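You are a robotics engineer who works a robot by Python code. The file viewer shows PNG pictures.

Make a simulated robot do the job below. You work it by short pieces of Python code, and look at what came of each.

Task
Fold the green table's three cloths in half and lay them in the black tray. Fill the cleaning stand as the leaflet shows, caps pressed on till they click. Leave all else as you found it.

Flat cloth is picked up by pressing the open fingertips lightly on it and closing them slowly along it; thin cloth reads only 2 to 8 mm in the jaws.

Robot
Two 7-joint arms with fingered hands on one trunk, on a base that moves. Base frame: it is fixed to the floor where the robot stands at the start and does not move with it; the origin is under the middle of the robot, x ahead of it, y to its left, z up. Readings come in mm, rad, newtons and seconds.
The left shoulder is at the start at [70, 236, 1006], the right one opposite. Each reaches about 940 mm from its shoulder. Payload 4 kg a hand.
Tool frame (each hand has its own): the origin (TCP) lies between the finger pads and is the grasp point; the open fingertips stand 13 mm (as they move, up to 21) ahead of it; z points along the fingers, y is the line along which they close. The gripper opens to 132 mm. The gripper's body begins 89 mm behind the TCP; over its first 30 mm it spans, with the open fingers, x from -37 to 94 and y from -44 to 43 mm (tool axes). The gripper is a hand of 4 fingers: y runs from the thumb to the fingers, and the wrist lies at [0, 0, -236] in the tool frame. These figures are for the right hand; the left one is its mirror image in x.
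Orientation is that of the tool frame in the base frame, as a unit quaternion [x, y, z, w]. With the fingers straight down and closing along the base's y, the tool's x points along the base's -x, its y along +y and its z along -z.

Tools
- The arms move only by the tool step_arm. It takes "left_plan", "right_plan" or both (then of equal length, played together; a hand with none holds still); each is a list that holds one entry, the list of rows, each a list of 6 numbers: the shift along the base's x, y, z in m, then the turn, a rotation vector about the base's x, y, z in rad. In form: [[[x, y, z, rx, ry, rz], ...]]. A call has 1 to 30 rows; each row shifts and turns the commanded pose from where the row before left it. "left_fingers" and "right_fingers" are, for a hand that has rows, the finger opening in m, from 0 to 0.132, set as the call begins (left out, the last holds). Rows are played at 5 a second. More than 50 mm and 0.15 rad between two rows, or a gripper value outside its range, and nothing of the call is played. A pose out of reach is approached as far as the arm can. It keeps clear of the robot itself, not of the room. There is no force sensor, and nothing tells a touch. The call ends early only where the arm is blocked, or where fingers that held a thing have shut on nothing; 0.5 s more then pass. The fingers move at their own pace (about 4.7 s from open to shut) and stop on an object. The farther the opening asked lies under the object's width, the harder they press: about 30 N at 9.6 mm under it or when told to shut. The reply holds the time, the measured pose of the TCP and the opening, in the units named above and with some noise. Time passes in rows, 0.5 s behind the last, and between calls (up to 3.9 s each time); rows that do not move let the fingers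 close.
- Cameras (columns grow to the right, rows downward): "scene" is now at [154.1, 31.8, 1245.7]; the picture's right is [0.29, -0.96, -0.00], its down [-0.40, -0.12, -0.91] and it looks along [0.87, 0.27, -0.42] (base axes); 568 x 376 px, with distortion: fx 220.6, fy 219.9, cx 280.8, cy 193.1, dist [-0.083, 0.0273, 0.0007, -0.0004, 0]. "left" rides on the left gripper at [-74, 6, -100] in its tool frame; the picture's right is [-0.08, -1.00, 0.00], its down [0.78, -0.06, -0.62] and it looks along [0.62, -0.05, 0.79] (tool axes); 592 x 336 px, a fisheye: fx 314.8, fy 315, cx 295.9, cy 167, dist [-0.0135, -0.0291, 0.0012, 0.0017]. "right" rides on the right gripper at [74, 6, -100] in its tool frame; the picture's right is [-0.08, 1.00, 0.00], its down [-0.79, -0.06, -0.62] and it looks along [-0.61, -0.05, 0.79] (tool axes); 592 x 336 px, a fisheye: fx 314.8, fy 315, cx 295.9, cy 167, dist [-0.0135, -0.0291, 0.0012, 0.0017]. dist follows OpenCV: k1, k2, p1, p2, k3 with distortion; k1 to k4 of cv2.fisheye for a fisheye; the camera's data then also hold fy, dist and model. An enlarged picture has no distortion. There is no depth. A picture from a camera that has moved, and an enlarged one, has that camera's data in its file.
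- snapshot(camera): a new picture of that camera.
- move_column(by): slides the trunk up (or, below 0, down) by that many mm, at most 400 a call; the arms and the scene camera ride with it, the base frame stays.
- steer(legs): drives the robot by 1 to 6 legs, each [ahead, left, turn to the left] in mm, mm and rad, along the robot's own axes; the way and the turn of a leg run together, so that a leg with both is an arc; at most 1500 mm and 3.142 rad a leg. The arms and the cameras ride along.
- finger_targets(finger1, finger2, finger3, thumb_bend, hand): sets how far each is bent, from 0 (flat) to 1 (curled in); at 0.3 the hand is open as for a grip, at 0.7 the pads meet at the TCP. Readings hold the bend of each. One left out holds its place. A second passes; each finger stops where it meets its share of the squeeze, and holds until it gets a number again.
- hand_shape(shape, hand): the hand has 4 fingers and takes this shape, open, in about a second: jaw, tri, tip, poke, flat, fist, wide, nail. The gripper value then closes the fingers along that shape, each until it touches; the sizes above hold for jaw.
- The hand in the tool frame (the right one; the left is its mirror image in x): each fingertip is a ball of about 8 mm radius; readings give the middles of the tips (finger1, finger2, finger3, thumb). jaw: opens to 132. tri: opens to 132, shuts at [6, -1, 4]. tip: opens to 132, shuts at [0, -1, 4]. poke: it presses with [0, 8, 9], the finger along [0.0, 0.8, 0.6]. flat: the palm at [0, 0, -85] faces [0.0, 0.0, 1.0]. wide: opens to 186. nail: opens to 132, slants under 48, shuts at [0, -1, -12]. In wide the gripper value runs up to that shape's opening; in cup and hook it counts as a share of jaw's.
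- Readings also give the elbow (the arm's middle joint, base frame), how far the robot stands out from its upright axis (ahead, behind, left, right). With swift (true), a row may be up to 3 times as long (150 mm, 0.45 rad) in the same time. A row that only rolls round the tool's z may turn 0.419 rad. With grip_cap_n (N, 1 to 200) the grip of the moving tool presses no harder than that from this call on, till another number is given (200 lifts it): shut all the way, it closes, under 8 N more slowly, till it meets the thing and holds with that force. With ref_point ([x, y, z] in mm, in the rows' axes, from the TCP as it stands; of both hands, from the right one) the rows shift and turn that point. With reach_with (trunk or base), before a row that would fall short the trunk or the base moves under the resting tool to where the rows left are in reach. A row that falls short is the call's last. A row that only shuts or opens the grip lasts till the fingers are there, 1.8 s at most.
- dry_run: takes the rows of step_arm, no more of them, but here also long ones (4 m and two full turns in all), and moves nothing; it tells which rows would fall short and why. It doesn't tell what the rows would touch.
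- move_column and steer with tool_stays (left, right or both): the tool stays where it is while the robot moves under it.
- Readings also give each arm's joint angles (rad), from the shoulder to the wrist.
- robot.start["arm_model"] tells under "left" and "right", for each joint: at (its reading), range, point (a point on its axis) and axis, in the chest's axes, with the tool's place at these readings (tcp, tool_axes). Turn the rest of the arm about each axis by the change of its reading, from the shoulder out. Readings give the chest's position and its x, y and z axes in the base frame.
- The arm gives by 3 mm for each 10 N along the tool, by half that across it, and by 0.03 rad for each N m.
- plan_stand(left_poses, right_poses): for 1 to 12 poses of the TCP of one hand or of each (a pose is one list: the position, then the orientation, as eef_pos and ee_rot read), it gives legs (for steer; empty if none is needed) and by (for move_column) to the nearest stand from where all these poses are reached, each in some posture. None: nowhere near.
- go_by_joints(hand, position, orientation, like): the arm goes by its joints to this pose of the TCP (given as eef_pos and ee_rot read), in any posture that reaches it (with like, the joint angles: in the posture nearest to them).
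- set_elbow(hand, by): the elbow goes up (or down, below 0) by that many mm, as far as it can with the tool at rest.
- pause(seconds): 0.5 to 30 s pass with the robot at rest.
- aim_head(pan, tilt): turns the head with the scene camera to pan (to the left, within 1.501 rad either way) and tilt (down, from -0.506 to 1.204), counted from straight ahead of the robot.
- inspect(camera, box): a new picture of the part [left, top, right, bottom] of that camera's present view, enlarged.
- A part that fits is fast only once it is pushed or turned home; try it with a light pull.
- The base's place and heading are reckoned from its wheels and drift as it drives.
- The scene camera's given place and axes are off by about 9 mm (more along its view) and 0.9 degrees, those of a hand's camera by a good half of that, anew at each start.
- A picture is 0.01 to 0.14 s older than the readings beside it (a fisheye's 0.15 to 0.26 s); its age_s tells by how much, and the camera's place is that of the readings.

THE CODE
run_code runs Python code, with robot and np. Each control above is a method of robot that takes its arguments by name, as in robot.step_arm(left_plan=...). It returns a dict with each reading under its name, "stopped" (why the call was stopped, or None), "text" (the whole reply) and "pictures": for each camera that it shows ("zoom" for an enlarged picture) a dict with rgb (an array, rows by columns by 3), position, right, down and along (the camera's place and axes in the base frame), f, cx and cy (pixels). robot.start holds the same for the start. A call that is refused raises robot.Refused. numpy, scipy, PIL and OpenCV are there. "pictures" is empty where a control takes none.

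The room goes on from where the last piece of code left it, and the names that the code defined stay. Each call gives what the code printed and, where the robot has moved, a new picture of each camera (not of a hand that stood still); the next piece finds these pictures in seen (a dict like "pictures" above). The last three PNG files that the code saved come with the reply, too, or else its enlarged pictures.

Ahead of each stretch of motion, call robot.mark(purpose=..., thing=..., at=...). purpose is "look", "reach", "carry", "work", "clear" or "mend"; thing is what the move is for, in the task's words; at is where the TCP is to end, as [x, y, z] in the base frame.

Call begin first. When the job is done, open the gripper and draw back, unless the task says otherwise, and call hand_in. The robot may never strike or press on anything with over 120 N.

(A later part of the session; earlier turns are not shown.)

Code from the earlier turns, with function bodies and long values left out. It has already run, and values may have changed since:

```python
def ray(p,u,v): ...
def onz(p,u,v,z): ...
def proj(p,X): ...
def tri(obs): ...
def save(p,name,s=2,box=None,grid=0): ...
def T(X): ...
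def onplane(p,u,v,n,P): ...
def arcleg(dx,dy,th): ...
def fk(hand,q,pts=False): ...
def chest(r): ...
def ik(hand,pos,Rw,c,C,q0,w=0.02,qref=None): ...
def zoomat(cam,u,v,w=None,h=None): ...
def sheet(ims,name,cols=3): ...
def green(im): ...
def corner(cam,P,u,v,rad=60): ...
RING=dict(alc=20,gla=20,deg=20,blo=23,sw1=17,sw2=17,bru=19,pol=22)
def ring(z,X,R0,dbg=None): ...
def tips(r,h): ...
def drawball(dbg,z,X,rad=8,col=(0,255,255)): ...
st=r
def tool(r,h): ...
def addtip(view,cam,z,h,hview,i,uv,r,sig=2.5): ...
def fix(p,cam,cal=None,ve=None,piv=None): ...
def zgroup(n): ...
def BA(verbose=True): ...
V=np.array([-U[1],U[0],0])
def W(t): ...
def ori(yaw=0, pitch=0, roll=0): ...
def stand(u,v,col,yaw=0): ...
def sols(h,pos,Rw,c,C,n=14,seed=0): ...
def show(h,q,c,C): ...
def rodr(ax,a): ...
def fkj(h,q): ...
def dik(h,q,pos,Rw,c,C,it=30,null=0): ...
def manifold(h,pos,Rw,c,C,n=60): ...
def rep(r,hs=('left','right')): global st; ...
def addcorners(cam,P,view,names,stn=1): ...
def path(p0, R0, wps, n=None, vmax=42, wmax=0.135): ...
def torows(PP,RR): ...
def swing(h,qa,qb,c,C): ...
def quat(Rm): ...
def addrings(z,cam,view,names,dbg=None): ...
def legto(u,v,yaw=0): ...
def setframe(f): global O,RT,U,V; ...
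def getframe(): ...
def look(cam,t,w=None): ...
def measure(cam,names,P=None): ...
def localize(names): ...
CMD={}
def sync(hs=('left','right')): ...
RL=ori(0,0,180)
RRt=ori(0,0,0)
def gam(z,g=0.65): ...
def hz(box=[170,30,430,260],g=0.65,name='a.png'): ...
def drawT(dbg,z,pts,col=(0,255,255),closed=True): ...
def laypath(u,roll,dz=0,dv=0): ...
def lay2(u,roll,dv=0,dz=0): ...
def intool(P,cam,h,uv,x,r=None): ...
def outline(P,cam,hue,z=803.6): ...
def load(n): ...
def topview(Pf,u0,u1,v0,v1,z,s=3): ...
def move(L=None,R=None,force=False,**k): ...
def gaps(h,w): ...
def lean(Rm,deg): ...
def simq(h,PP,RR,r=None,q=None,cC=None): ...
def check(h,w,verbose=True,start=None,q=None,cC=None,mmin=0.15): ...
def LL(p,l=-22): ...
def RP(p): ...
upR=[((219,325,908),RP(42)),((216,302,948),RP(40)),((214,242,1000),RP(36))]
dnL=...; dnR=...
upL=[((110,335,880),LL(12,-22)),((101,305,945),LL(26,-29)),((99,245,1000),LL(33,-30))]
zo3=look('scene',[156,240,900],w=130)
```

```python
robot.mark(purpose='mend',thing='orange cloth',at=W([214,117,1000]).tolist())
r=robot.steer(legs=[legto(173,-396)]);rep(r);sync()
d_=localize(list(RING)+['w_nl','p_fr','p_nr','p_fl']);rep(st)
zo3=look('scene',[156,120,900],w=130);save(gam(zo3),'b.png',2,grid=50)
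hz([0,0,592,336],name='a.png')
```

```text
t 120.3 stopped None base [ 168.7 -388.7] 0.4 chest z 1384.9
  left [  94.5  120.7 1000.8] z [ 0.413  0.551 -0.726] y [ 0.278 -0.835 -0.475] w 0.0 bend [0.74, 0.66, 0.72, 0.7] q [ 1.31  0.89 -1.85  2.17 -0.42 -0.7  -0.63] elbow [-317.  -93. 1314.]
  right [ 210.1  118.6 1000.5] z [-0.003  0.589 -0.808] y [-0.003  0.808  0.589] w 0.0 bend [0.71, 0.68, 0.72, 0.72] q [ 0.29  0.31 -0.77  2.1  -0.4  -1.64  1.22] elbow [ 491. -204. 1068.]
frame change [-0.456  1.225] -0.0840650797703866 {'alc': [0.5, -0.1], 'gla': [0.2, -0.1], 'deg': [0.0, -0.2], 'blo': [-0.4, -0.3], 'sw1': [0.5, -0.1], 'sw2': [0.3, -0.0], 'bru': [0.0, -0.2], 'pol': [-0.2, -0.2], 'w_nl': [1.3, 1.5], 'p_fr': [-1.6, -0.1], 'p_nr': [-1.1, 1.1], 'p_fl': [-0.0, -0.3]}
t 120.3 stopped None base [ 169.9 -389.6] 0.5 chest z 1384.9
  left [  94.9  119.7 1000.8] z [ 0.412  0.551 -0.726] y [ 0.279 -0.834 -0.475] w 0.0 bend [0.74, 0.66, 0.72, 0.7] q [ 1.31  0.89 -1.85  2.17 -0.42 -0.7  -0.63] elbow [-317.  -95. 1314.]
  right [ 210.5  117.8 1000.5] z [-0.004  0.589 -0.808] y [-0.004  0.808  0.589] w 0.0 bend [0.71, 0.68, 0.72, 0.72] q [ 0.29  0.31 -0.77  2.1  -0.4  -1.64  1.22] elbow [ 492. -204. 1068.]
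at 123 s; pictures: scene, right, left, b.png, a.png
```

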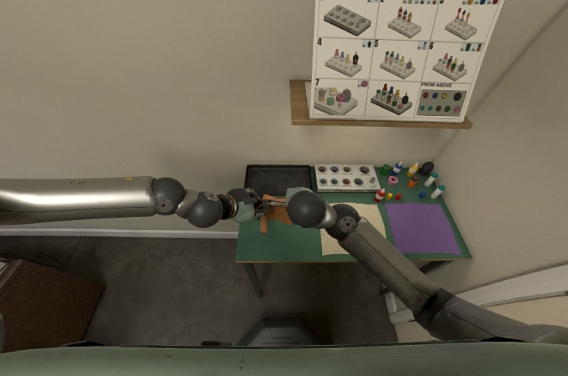

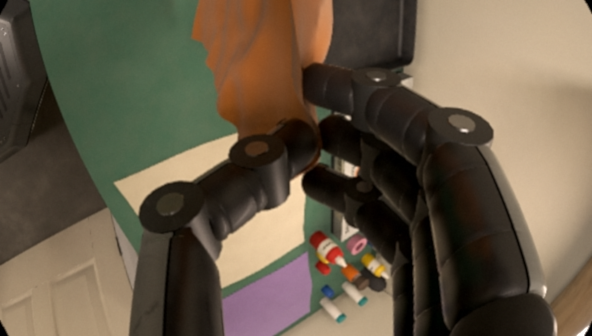

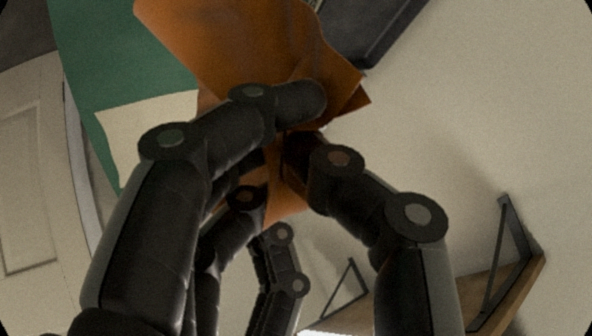

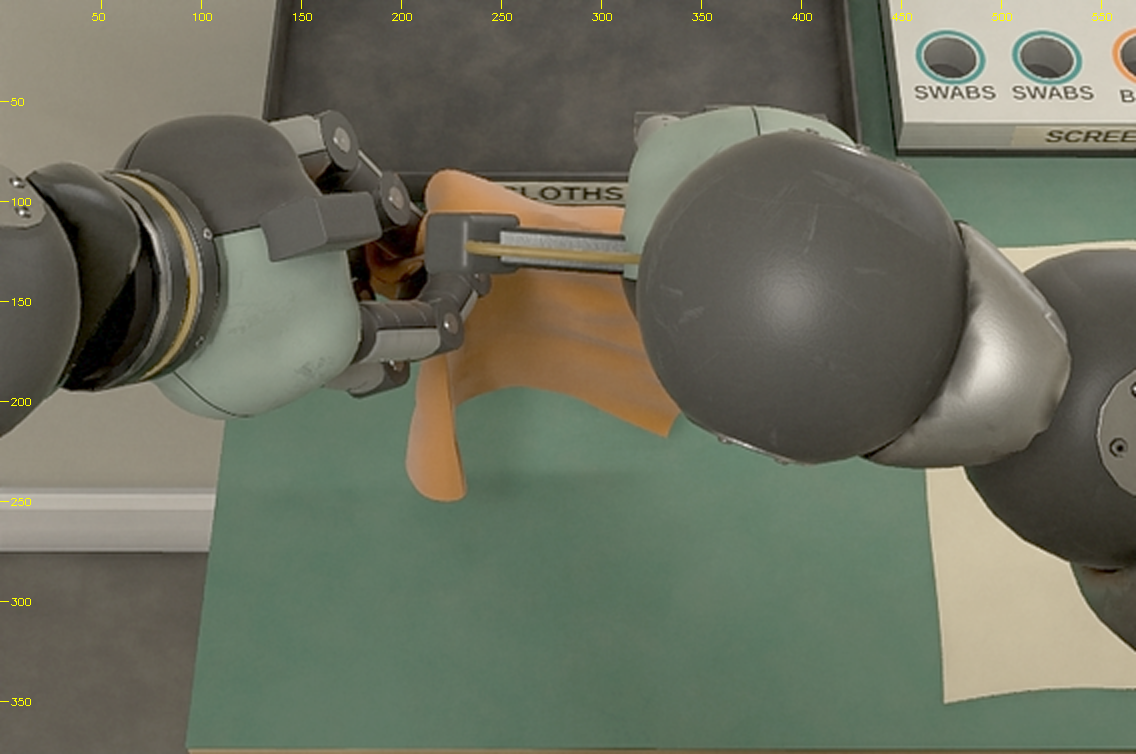

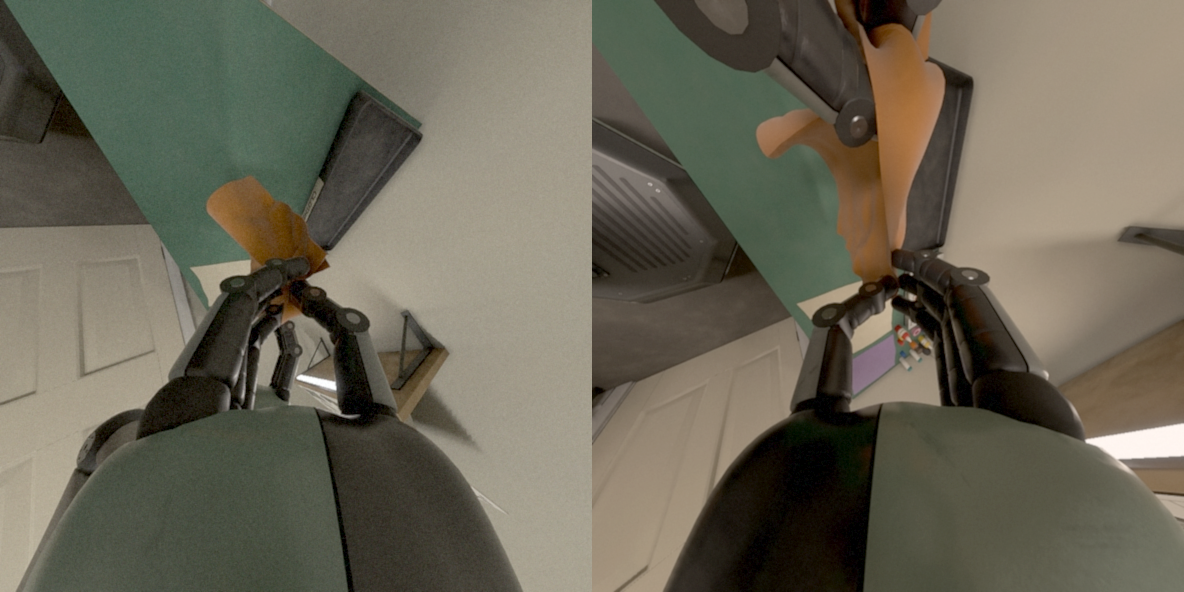

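```python
dnL=[((72,22,995),LL(34,-30)),((76,42,965),LL(28,-29)),((86,105,900),LL(10,-20)),((95,160,855),LL(4,-6)),((100,200,836),LL(3,0))]
dnR=[((188,20,995),RP(38)),((192,40,965),RP(40)),((202,103,900),RP(42)),((212,158,857),RP(42)),((218,197,836),RP(42))]
check('left',dnL);check('right',dnR);move(L=dnL,R=dnR,dry=True)
robot.mark(purpose='mend',thing='orange cloth',at=W([218,197,836]).tolist())
r=move(L=dnL,R=dnR,vmax=20)
zo3=look('scene',[156,130,810],w=105);save(gam(zo3),'b.png',2,grid=50)
hz([0,0,592,336],name='a.png')
```

```text
left BAD shelf gap 108, wall gap 778, err 0.0, margin 0.10 (j4) end [ 1.3   0.11 -1.95  0.97 -1.05 -0.04 -0.67] marg 0.42 elbow [ -76.    7. 1282.] j5 [  98.  186. 1150.]
right OK shelf gap 223, wall gap 333, err 0.0, margin 0.23 (j6) end [ 0.97  0.4  -1.78  1.52 -0.32 -1.06  2.05] marg 0.78 elbow [ 512.  -52. 1193.] j5 [ 279.   37. 1061.]
10 rows every row is in reach
left fingertips at the last pose, as now bent (base frame): [[551.0, 256.0, 832.0], [571.0, 238.0, 828.0], [596.0, 245.0, 829.0], [574.0, 255.0, 832.0]]
right fingertips at the last pose, as now bent (base frame): [[668.0, 241.0, 836.0], [691.0, 244.0, 839.0], [713.0, 234.0, 835.0], [689.0, 229.0, 830.0]]
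left BAD shelf gap 108, wall gap 778, err 0.0, margin 0.10 (j4) end [ 1.3   0.11 -1.95  0.97 -1.05 -0.04 -0.67] marg 0.42 elbow [ -76.    7. 1282.] j5 [  98.  186. 1150.]
Traceback (most recent call last):
  File "code83", line 6, in <module>
    r=move(L=dnL,R=dnR,vmax=20)
  File "code55", line 17, in move
    if w is not None and not k.get('dry') and not force: assert check(h,w,False),'clearance check failed'
                                                                ~~~~~^^^^^^^^^^^
AssertionError: clearance check failed
at 123 s; pictures: scene
```

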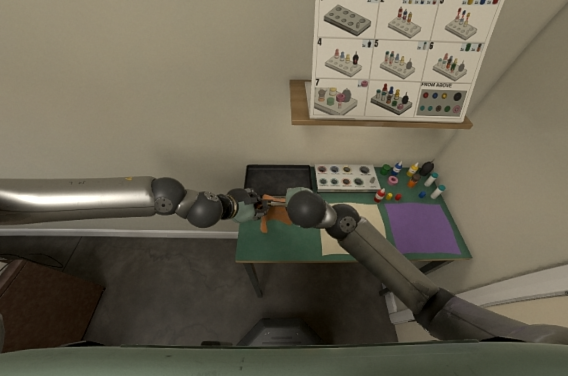

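```python
dnL=[((74,48,992),LL(28,-30)),((78,62,965),LL(24,-28)),((87,118,900),LL(10,-20)),((95,168,855),LL(4,-6)),((100,208,836),LL(3,0))]
dnR=[((190,46,992),RP(38)),((194,60,965),RP(40)),((203,116,900),RP(42)),((212,166,857),RP(42)),((218,205,836),RP(42))]
check('left',dnL);check('right',dnR)
robot.mark(purpose='mend',thing='orange cloth',at=W([218,205,836]).tolist())
r=move(L=dnL,R=dnR,vmax=20)
zo3=look('scene',[156,130,810],w=105);save(gam(zo3),'b.png',2,grid=50)
hz([0,0,592,336],name='a.png')
```

```text
left OK shelf gap 104, wall gap 778, err 0.0, margin 0.19 (j4) end [ 1.31  0.09 -1.99  0.92 -1.04  0.   -0.68] marg 0.43 elbow [ -68.    8. 1284.] j5 [ 100.  191. 1150.]
right OK shelf gap 223, wall gap 332, err 0.0, margin 0.28 (j6) end [ 0.93  0.4  -1.72  1.5  -0.28 -1.06  1.96] marg 0.81 elbow [ 513.  -59. 1183.] j5 [ 281.   40. 1058.]
t 127.6 stopped None base [ 169.9 -389.4] 0.5 chest z 1384.7
  left [101.4 208.1 836.4] z [ 0.004  0.052 -0.999] y [ 0.002 -0.999 -0.052] w 0.0 bend [0.74, 0.65, 0.73, 0.7] q [ 1.32  0.11 -1.97  0.97 -1.04 -0.02 -0.66] elbow [ -75.   10. 1285.]
  right [218.5 205.3 835.6] z [ 0.002  0.668 -0.744] y [0.001 0.744 0.668] w 0.0 bend [0.71, 0.68, 0.72, 0.72] q [ 0.94  0.41 -1.73  1.52 -0.29 -1.07  1.97] elbow [ 515.  -58. 1185.]
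   off cmd left [1.4 0.1 0.4] rot [ 0.01 -0.26  0.09] [[-23.2, -1.8, 4.5], [1.2, 13.8, 8.0], [22.7, 0.0, 4.3], [-0.5, -2.5, 3.5]]
   off cmd right [ 0.5  0.3 -0.4] rot [-0.08 -0.05 -0.09] [[24.2, 4.5, 4.3], [0.9, 11.0, 5.9], [-22.6, 2.9, 4.1], [0.6, -5.3, 2.4]]
at 128 s; pictures: scene, right, left, b.png, a.png
```

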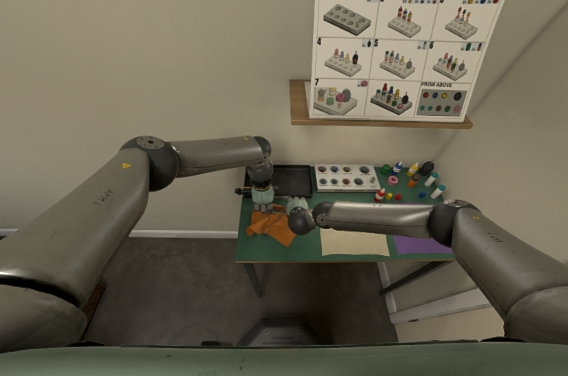

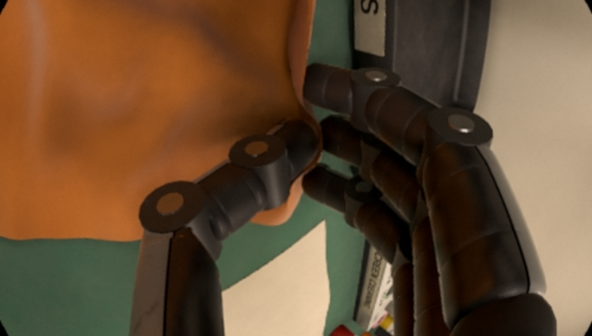

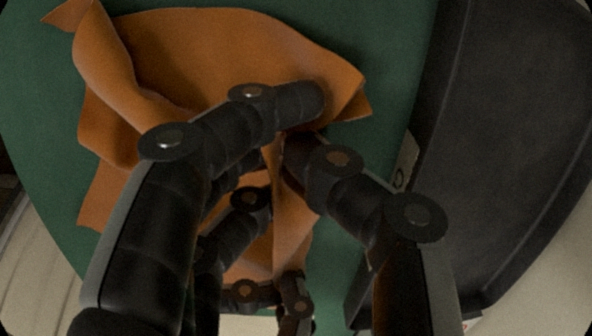

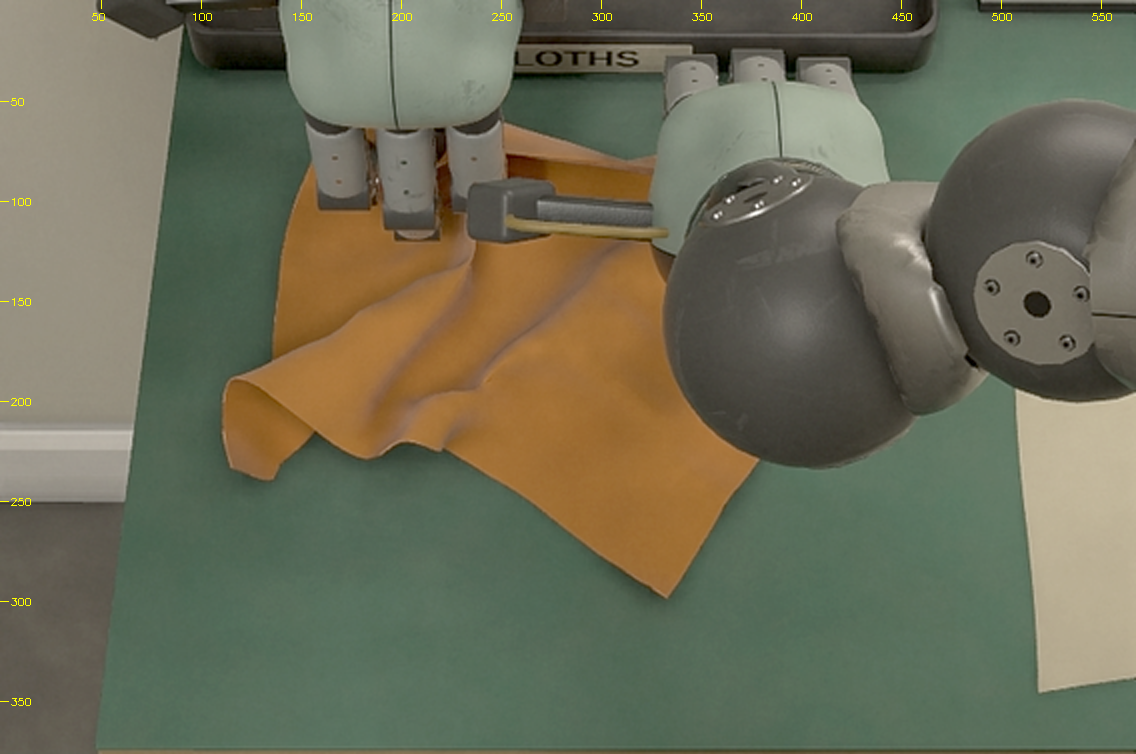

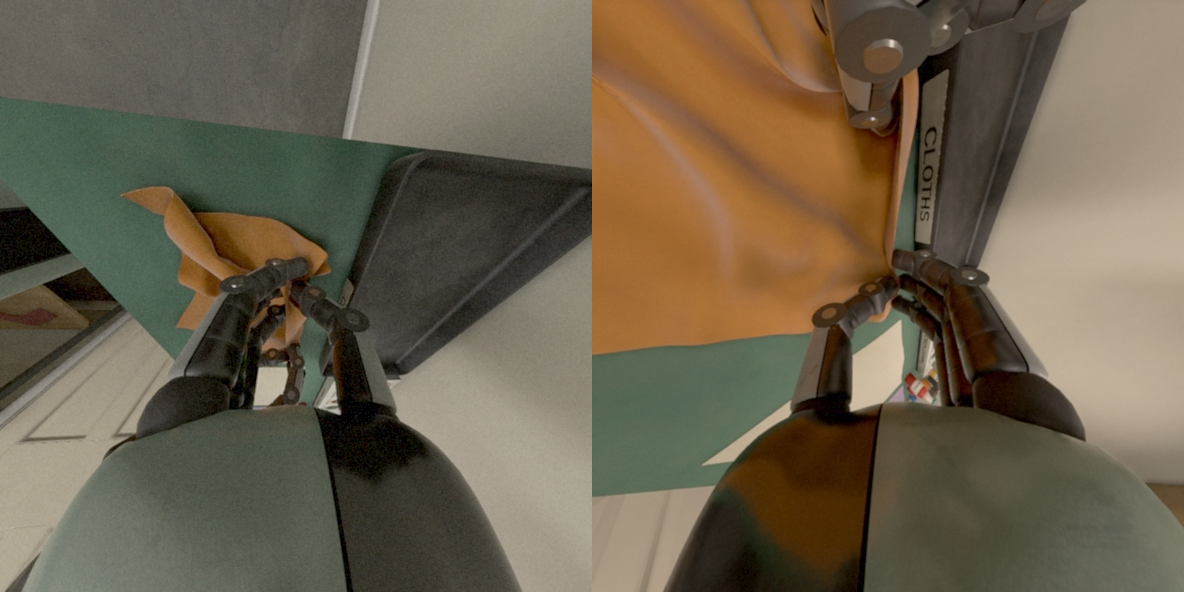

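```python
robot.mark(purpose='clear',thing='orange cloth',at=W([240,150,880]).tolist())
wl=[((100,214,838),LL(3,0)),((97,216,858),LL(3,0)),((70,185,880),LL(3,0)),((62,150,880),RL)]
wr=[((218,211,838),RP(42)),((220,213,858),RP(40)),((232,182,882),RP(30)),((240,150,882),RP(12))]
check('left',wl);check('right',wr)
r=move(L=wl,R=wr,lf=40,rf=40,cap=200,pre=2,vmax=18,quiet=True)
zo3=look('scene',[156,130,810],w=105);save(gam(zo3),'b.png',2,grid=50)
sheet([topview(fix(robot.snapshot(camera='left')['pictures']['left'],'left'),0,320,0,280,804,s=2.2),topview(zo3,0,320,0,280,804,s=2.2)],'a.png',2)
```

```text
left OK shelf gap 98, wall gap 778, err 0.0, margin 0.33 (j5) end [ 1.39  0.33 -1.92  1.36 -1.14 -0.08 -0.54] marg 0.33 elbow [-149.    8. 1314.] j5 [  59.  156. 1195.]
right BAD shelf gap 101, wall gap 353, err 0.1, margin 0.04 (j5) end [ 0.97  0.35 -1.29  1.45 -1.4  -0.74  2.5 ] marg 0.07 elbow [ 497.  -37. 1201.] j5 [ 272.  130. 1179.]
right BAD shelf gap 101, wall gap 353, err 0.1, margin 0.04 (j5) end [ 0.97  0.35 -1.29  1.45 -1.4  -0.74  2.5 ] marg 0.07 elbow [ 497.  -37. 1201.] j5 [ 272.  130. 1179.]
Traceback (most recent call last):
  File "code85", line 6, in <module>
    r=move(L=wl,R=wr,lf=40,rf=40,cap=200,pre=2,vmax=18,quiet=True)
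  File "code55", line 17, in move
    if w is not None and not k.get('dry') and not force: assert check(h,w,False),'clearance check failed'
                                                                ~~~~~^^^^^^^^^^^
AssertionError: clearance check failed
at 128 s; pictures: none, as the robot has not moved
```

```python
r=robot.set_elbow(hand='right',by=-115);rep(r,('right',))
check('right',wr)
r=move(L=wl,R=wr,lf=40,rf=40,cap=200,pre=2,vmax=18,quiet=True)
zo3=look('scene',[156,130,810],w=105);save(gam(zo3),'b.png',2,grid=50)
sheet([topview(fix(robot.snapshot(camera='left')['pictures']['left'],'left'),0,320,0,280,804,s=2.2),topview(zo3,0,320,0,280,804,s=2.2)],'a.png',2)
```

```text
t 129.9 stopped None base [ 169.9 -389.4] 0.5 chest z 1384.3
  right [218.6 205.7 835.8] z [ 0.003  0.667 -0.745] y [0.002 0.745 0.667] w 0.0 bend [0.71, 0.68, 0.72, 0.72] q [ 0.35  0.29 -1.04  1.51  0.39 -1.04  0.72] elbow [ 479. -190. 1070.]
right OK shelf gap 150, wall gap 400, err 0.0, margin 0.36 (j6) end [ 0.21 -0.01 -0.42  1.64 -0.07 -1.64  0.49] marg 0.36 elbow [ 392. -219. 1051.] j5 [ 277.   35. 1093.]
t 133.9 stopped None base [ 169.9 -389.4] 0.5 chest z 1385.1
  left [ 63.4 150.  880.2] z [-0.004 -0.    -1.   ] y [-0. -1.  0.] w 40.3 bend [0.58, 0.58, 0.58, 0.58] q [ 1.41  0.32 -1.94  1.37 -1.13 -0.08 -0.51] elbow [-148.    8. 1319.]
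  right [241.5 150.6 882.2] z [-0.003  0.209 -0.978] y [-0.003  0.978  0.209] w 39.9 bend [0.58, 0.58, 0.58, 0.58] q [ 0.2   0.   -0.42  1.65 -0.06 -1.64  0.47] elbow [ 393. -223. 1051.]
   off cmd left [1.4 0.  0.2] rot [-0.02  0.23  0.16] 
   off cmd right [1.5 0.6 0.2] rot [0.08 0.11 0.19]
at 134 s; pictures: scene, right, left, b.png, a.png
```

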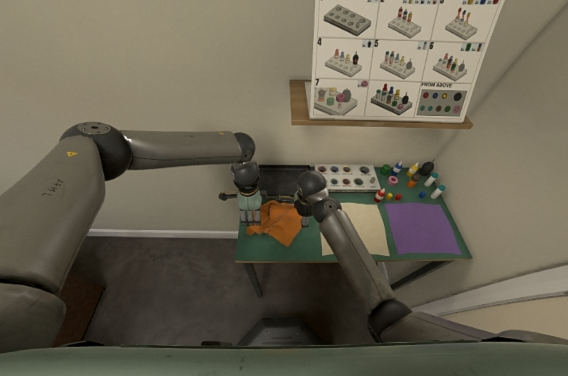

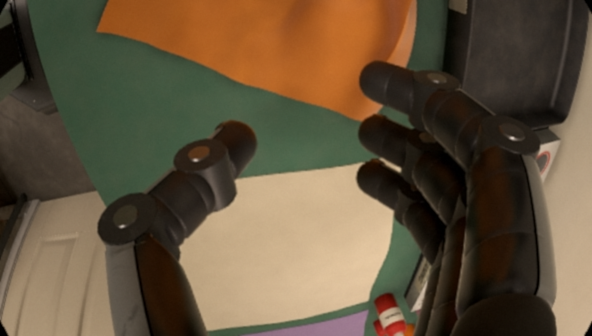

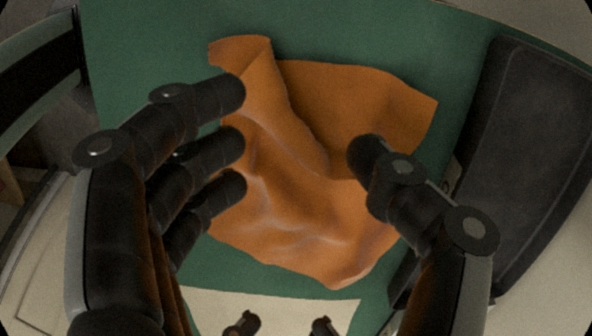

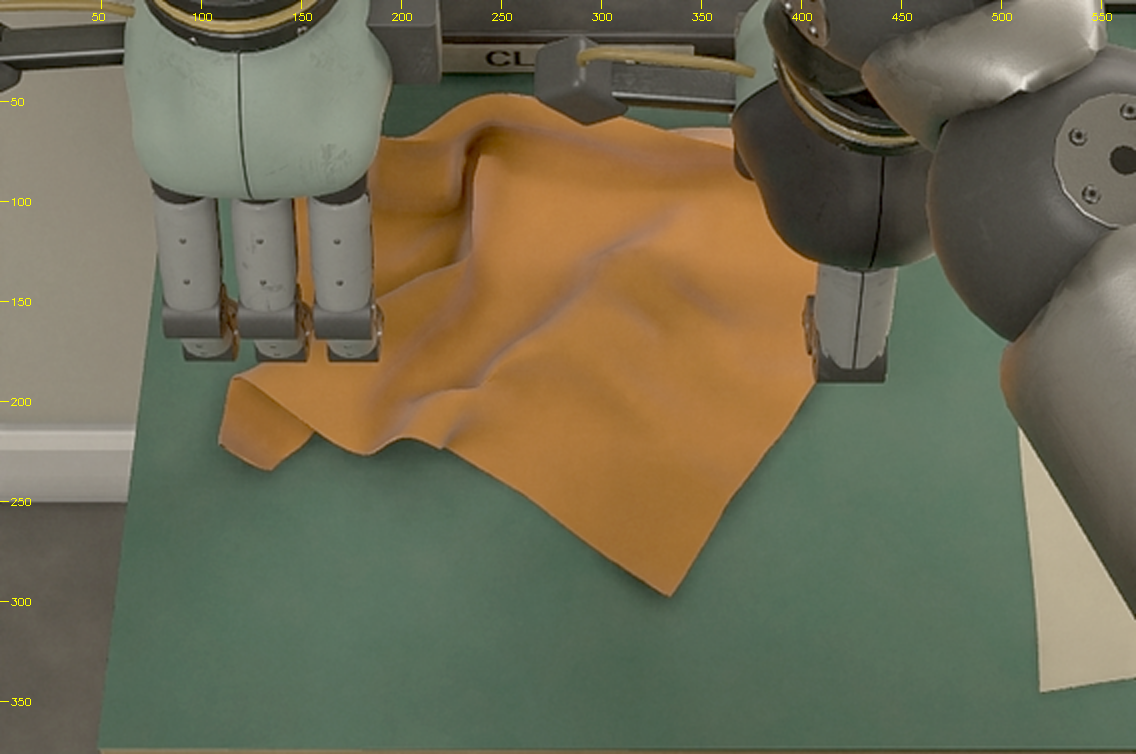

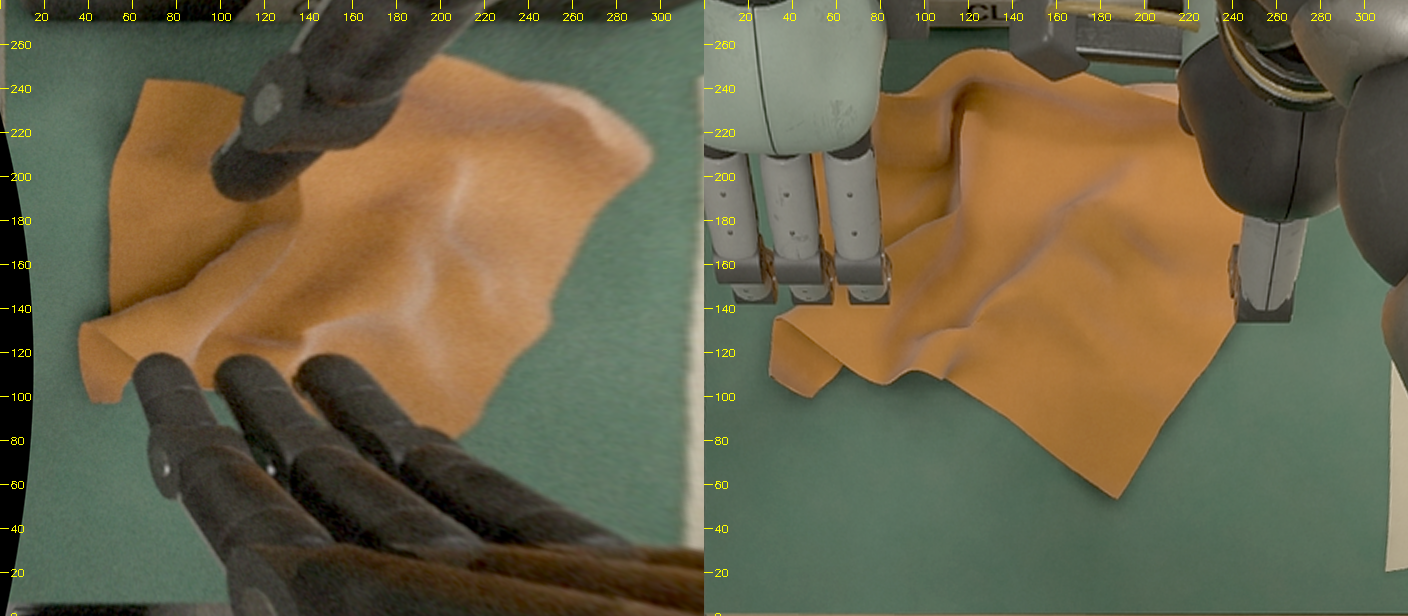

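```python
zl=fix(robot.inspect(camera='left',box=[185,20,345,140])['pictures']['zoom'],'left');save(gam(zl,.55),'a.png',1.7,grid=50)
save(gam(zo3,.6),'b.png',5,box=[90,130,290,260],grid=20)
zl2=fix(robot.inspect(camera='left',box=[190,20,450,300])['pictures']['zoom'],'left');save(gam(zl2,.55),'c.png',1.7,grid=50)
```

```text
at 134 s; pictures: a.png, b.png, c.png
```

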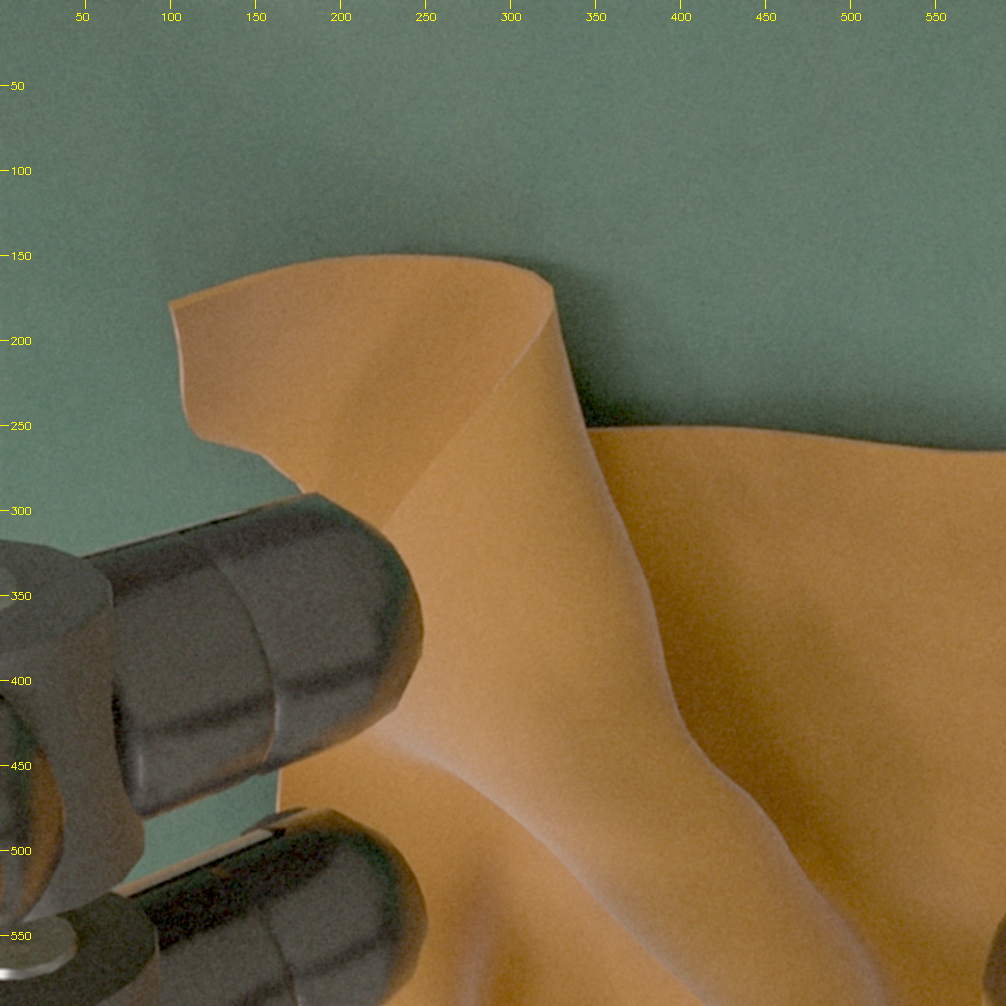

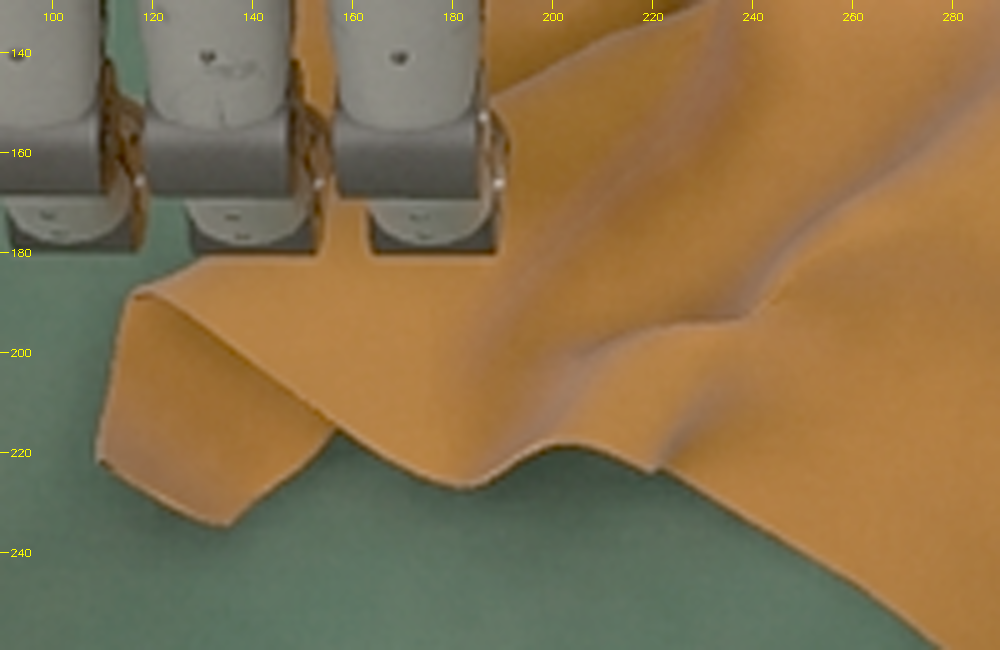

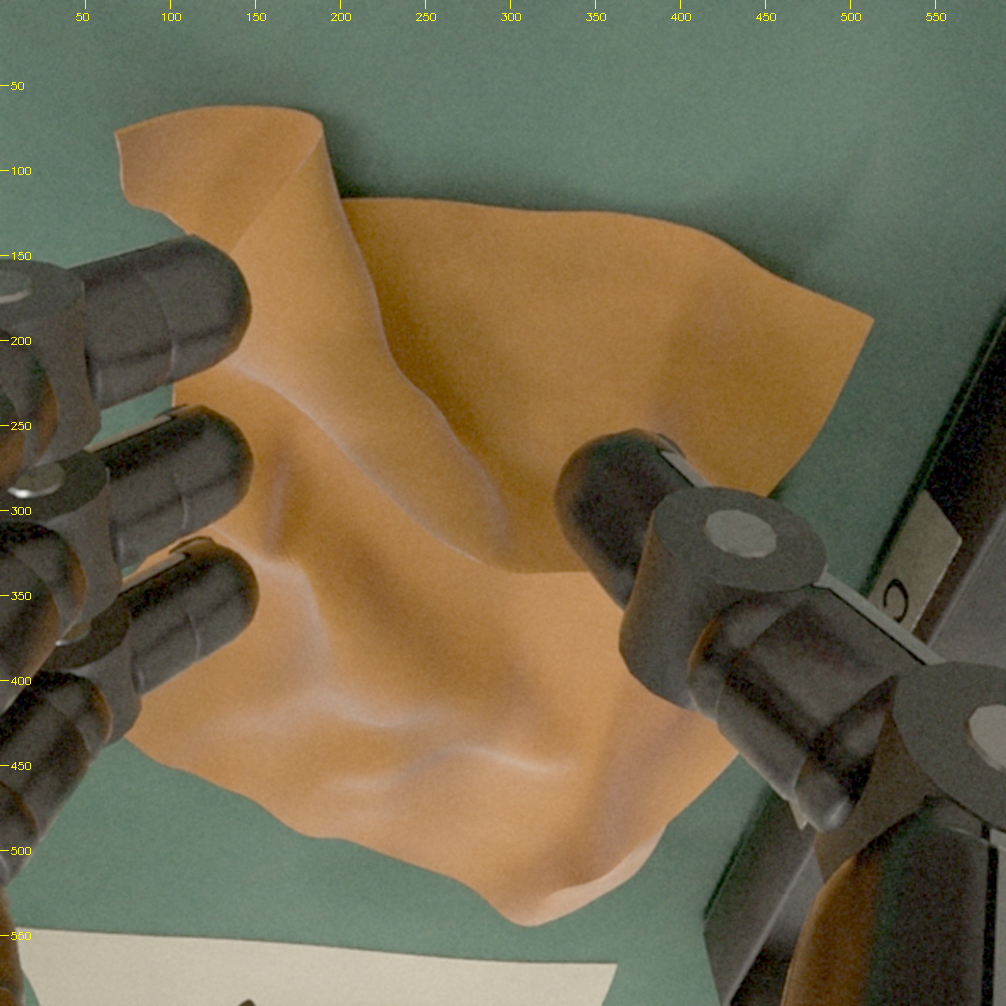

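```python
wl=[((73,203,850),RL),((73,203,814.5),RL)];wr=[((184,105,850),RRt),((180,102,815),RRt)]
check('left',wl);check('right',wr)
robot.mark(purpose='mend',thing='orange cloth',at=W([180,102,815]).tolist())
r=move(L=wl,R=wr,lf=20,rf=20,vmax=22,quiet=True)
zo3=look('scene',[156,130,810],w=105);save(gam(zo3),'b.png',2,grid=50)
```

```text
left OK shelf gap 119, wall gap 801, err 0.1, margin 0.34 (j5) end [ 1.28  0.1  -2.02  0.85 -1.02  0.08 -0.74] marg 0.45 elbow [ -71.    7. 1273.] j5 [  77.  198. 1129.]
right OK shelf gap 150, wall gap 486, err 0.0, margin 0.27 (j6) end [ 0.23 -0.12 -0.47  1.38 -0.03 -1.64  0.52] marg 0.28 elbow [ 351. -215. 1058.] j5 [ 218.   34. 1046.]
t 135.8 stopped None base [ 169.9 -389.3] 0.5 chest z 1385.4
  left [ 74.7 203.3 817.6] z [-0.004  0.002 -1.   ] y [-0.    -1.    -0.002] w 18.9 bend [0.64, 0.64, 0.64, 0.64] q [ 1.29  0.1  -2.01  0.87 -1.03  0.06 -0.73] elbow [ -73.    6. 1275.]
  right [181.3 103.1 817.4] z [ 0.001  0.008 -1.   ] y [0.004 1.    0.008] w 19.7 bend [0.64, 0.64, 0.64, 0.63] q [ 0.23 -0.11 -0.48  1.4  -0.02 -1.64  0.52] elbow [ 353. -217. 1057.]
   off cmd left [1.7 0.3 3.1] rot [0.1  0.24 0.16] 
   off cmd right [1.3 1.1 2.4] rot [ 0.46 -0.08 -0.07]
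at 136 s; pictures: scene, right, left, b.png
```

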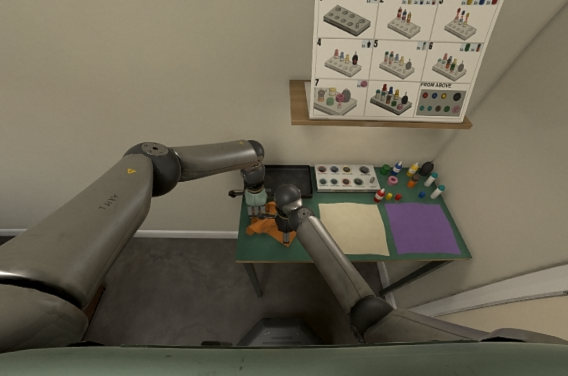

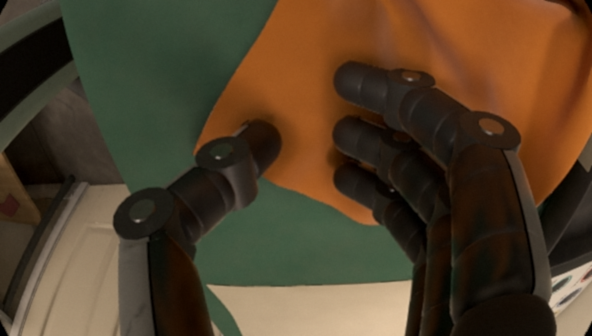

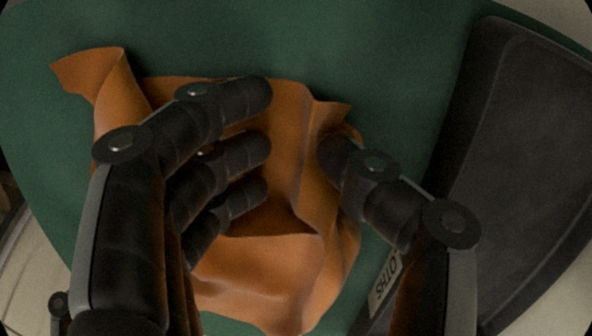

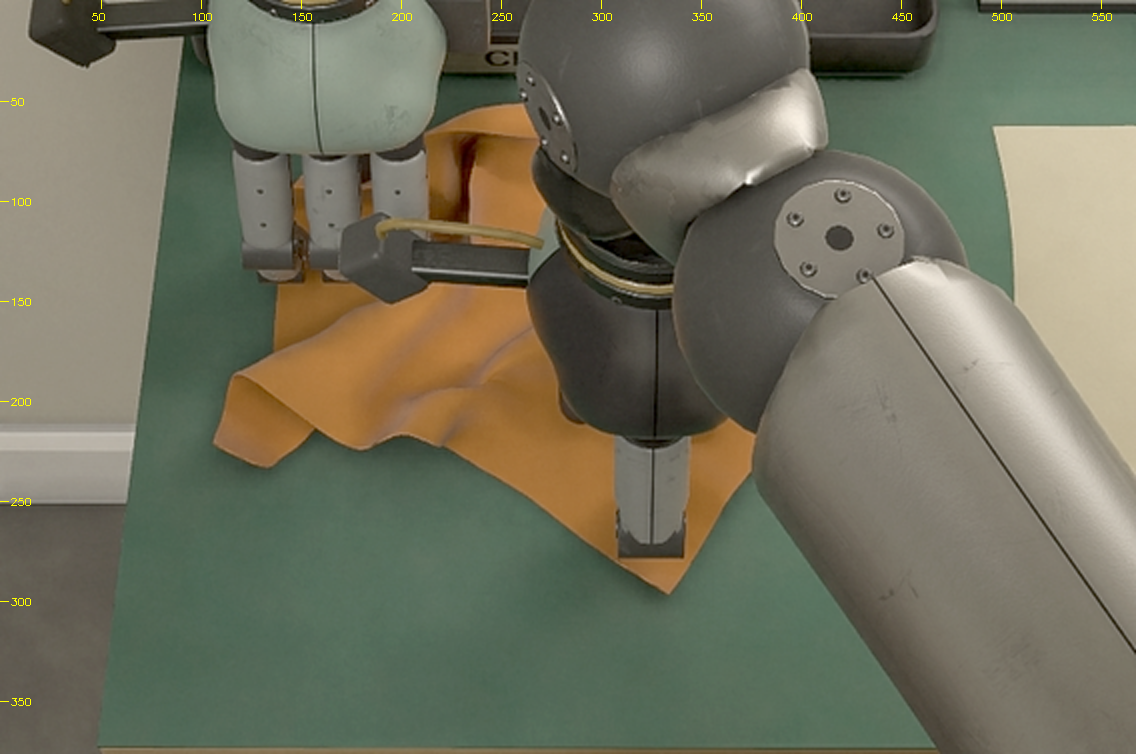

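```python
wl=[((57,202,815.5),RL)];wr=[((243,60,815.5),ori(28,0,0))]
check('right',wr)
robot.mark(purpose='mend',thing='orange cloth',at=W([243,60,815]).tolist())
r=move(L=wl,R=wr,vmax=10,quiet=True)
zo3=look('scene',[156,130,810],w=105);save(gam(zo3),'b.png',2,grid=50)
hz([0,0,592,336],name='a.png')
```

```text
right OK shelf gap 189, wall gap 500, err 0.0, margin 0.28 (j2) end [ 0.06 -0.06 -0.32  1.61 -0.29 -1.69  0.12] marg 0.32 elbow [ 378. -271. 1042.] j5 [ 288.   -4. 1043.]
t 138.1 stopped None base [ 169.9 -389.3] 0.5 chest z 1385.1
  left [ 61.4 203.6 817.5] z [ 0.004  0.006 -1.   ] y [-0.01  -1.    -0.006] w 20.6 bend [0.64, 0.64, 0.64, 0.64] q [ 1.29  0.15 -2.01  0.92 -1.02  0.05 -0.74] elbow [ -89.    7. 1277.]
  right [244.2  60.4 816.3] z [-0.003  0.003 -1.   ] y [-0.471  0.882  0.004] w 16.4 bend [0.65, 0.66, 0.65, 0.66] q [ 0.05 -0.05 -0.31  1.63 -0.28 -1.69  0.11] elbow [ 378. -274. 1041.]
   off cmd left [4.4 1.6 2. ] rot [ 0.36 -0.21 -0.42] 
   off cmd right [1.2 0.4 0.8] rot [0.18 0.18 0.07]
at 138 s; pictures: scene, right, left, b.png, a.png
```

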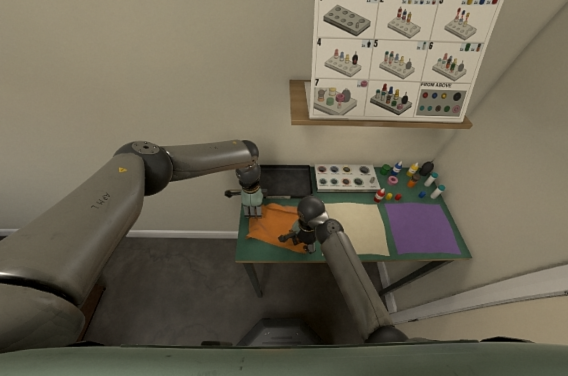

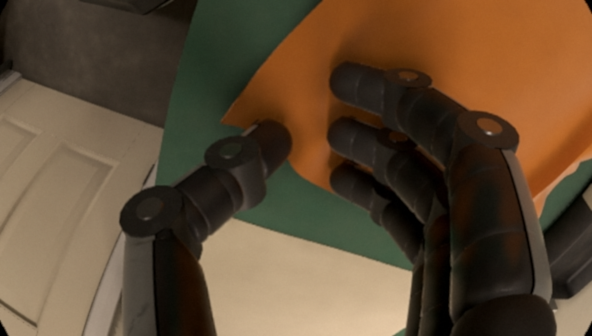

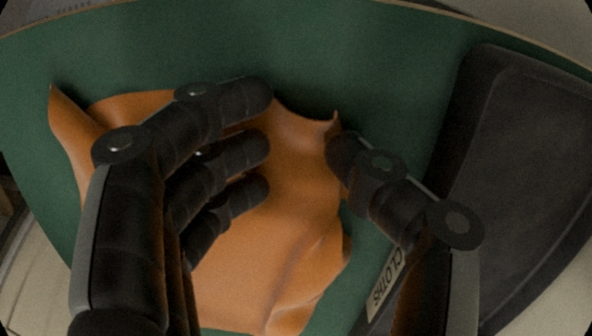

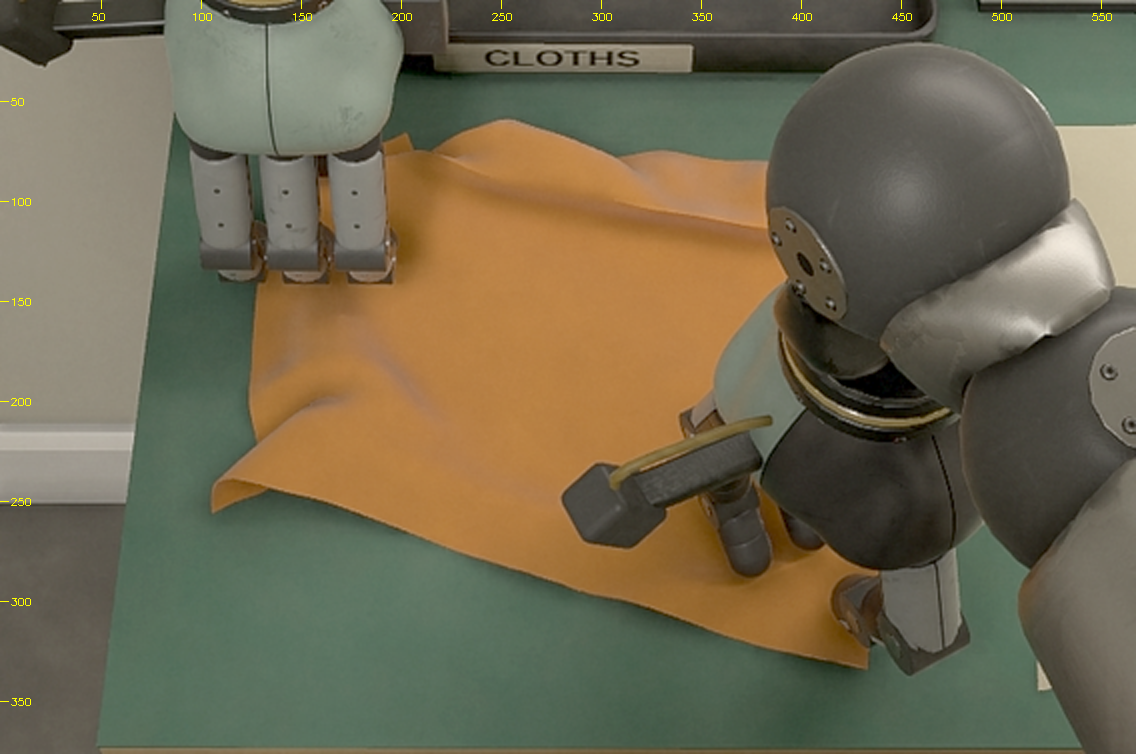

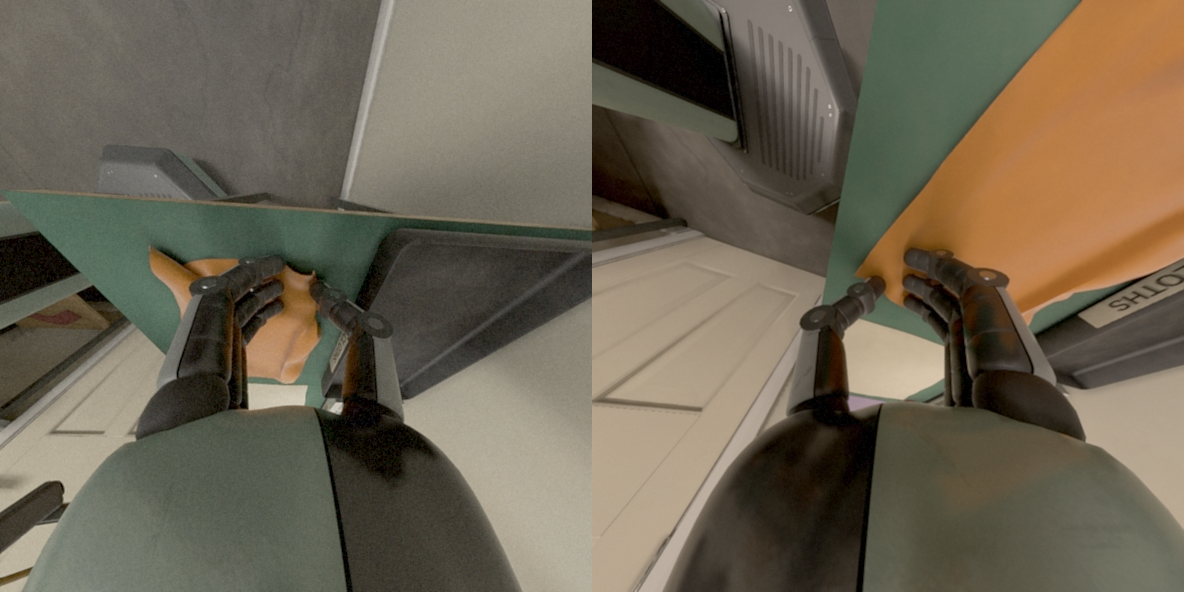

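```python
wl=[((59,202,850),RL),((62,150,872),RL)];wr=[((243,62,850),ori(24,0,0)),((250,150,874),RRt)]
robot.mark(purpose='mend',thing='orange cloth',at=W([250,150,874]).tolist())
r=move(L=wl,R=wr,vmax=30,quiet=True)
zo3=look('scene',[156,130,810],w=105);save(gam(zo3),'b.png',2,grid=50)
sheet([topview(fix(robot.snapshot(camera='left')['pictures']['left'],'left'),0,320,0,280,804,s=2.2),topview(zo3,0,320,0,280,804,s=2.2),topview(fix(robot.snapshot(camera='right')['pictures']['right'],'right'),0,320,0,280,804,s=2.2)],'a.png',2)
```

```text
t 140.2 stopped None base [ 169.9 -389.4] 0.5 chest z 1385.0
  left [ 63.1 150.3 872.1] z [-0.004  0.004 -1.   ] y [-0.006 -1.    -0.004] w 19.9 bend [0.64, 0.64, 0.64, 0.64] q [ 1.4   0.31 -1.95  1.36 -1.11 -0.08 -0.52] elbow [-146.    7. 1315.]
  right [251.6 150.9 874.6] z [ 0.002  0.006 -1.   ] y [0.004 1.    0.006] w 20.2 bend [0.64, 0.64, 0.64, 0.64] q [ 0.3  -0.1  -0.28  1.48 -0.08 -1.79  0.38] elbow [ 362. -193. 1064.]
   off cmd left [1.1 0.3 0.1] rot [ 0.21  0.24 -0.2 ] 
   off cmd right [1.6 0.9 0.6] rot [ 0.35 -0.09 -0.07]
at 140 s; pictures: scene, right, left, b.png, a.png
```

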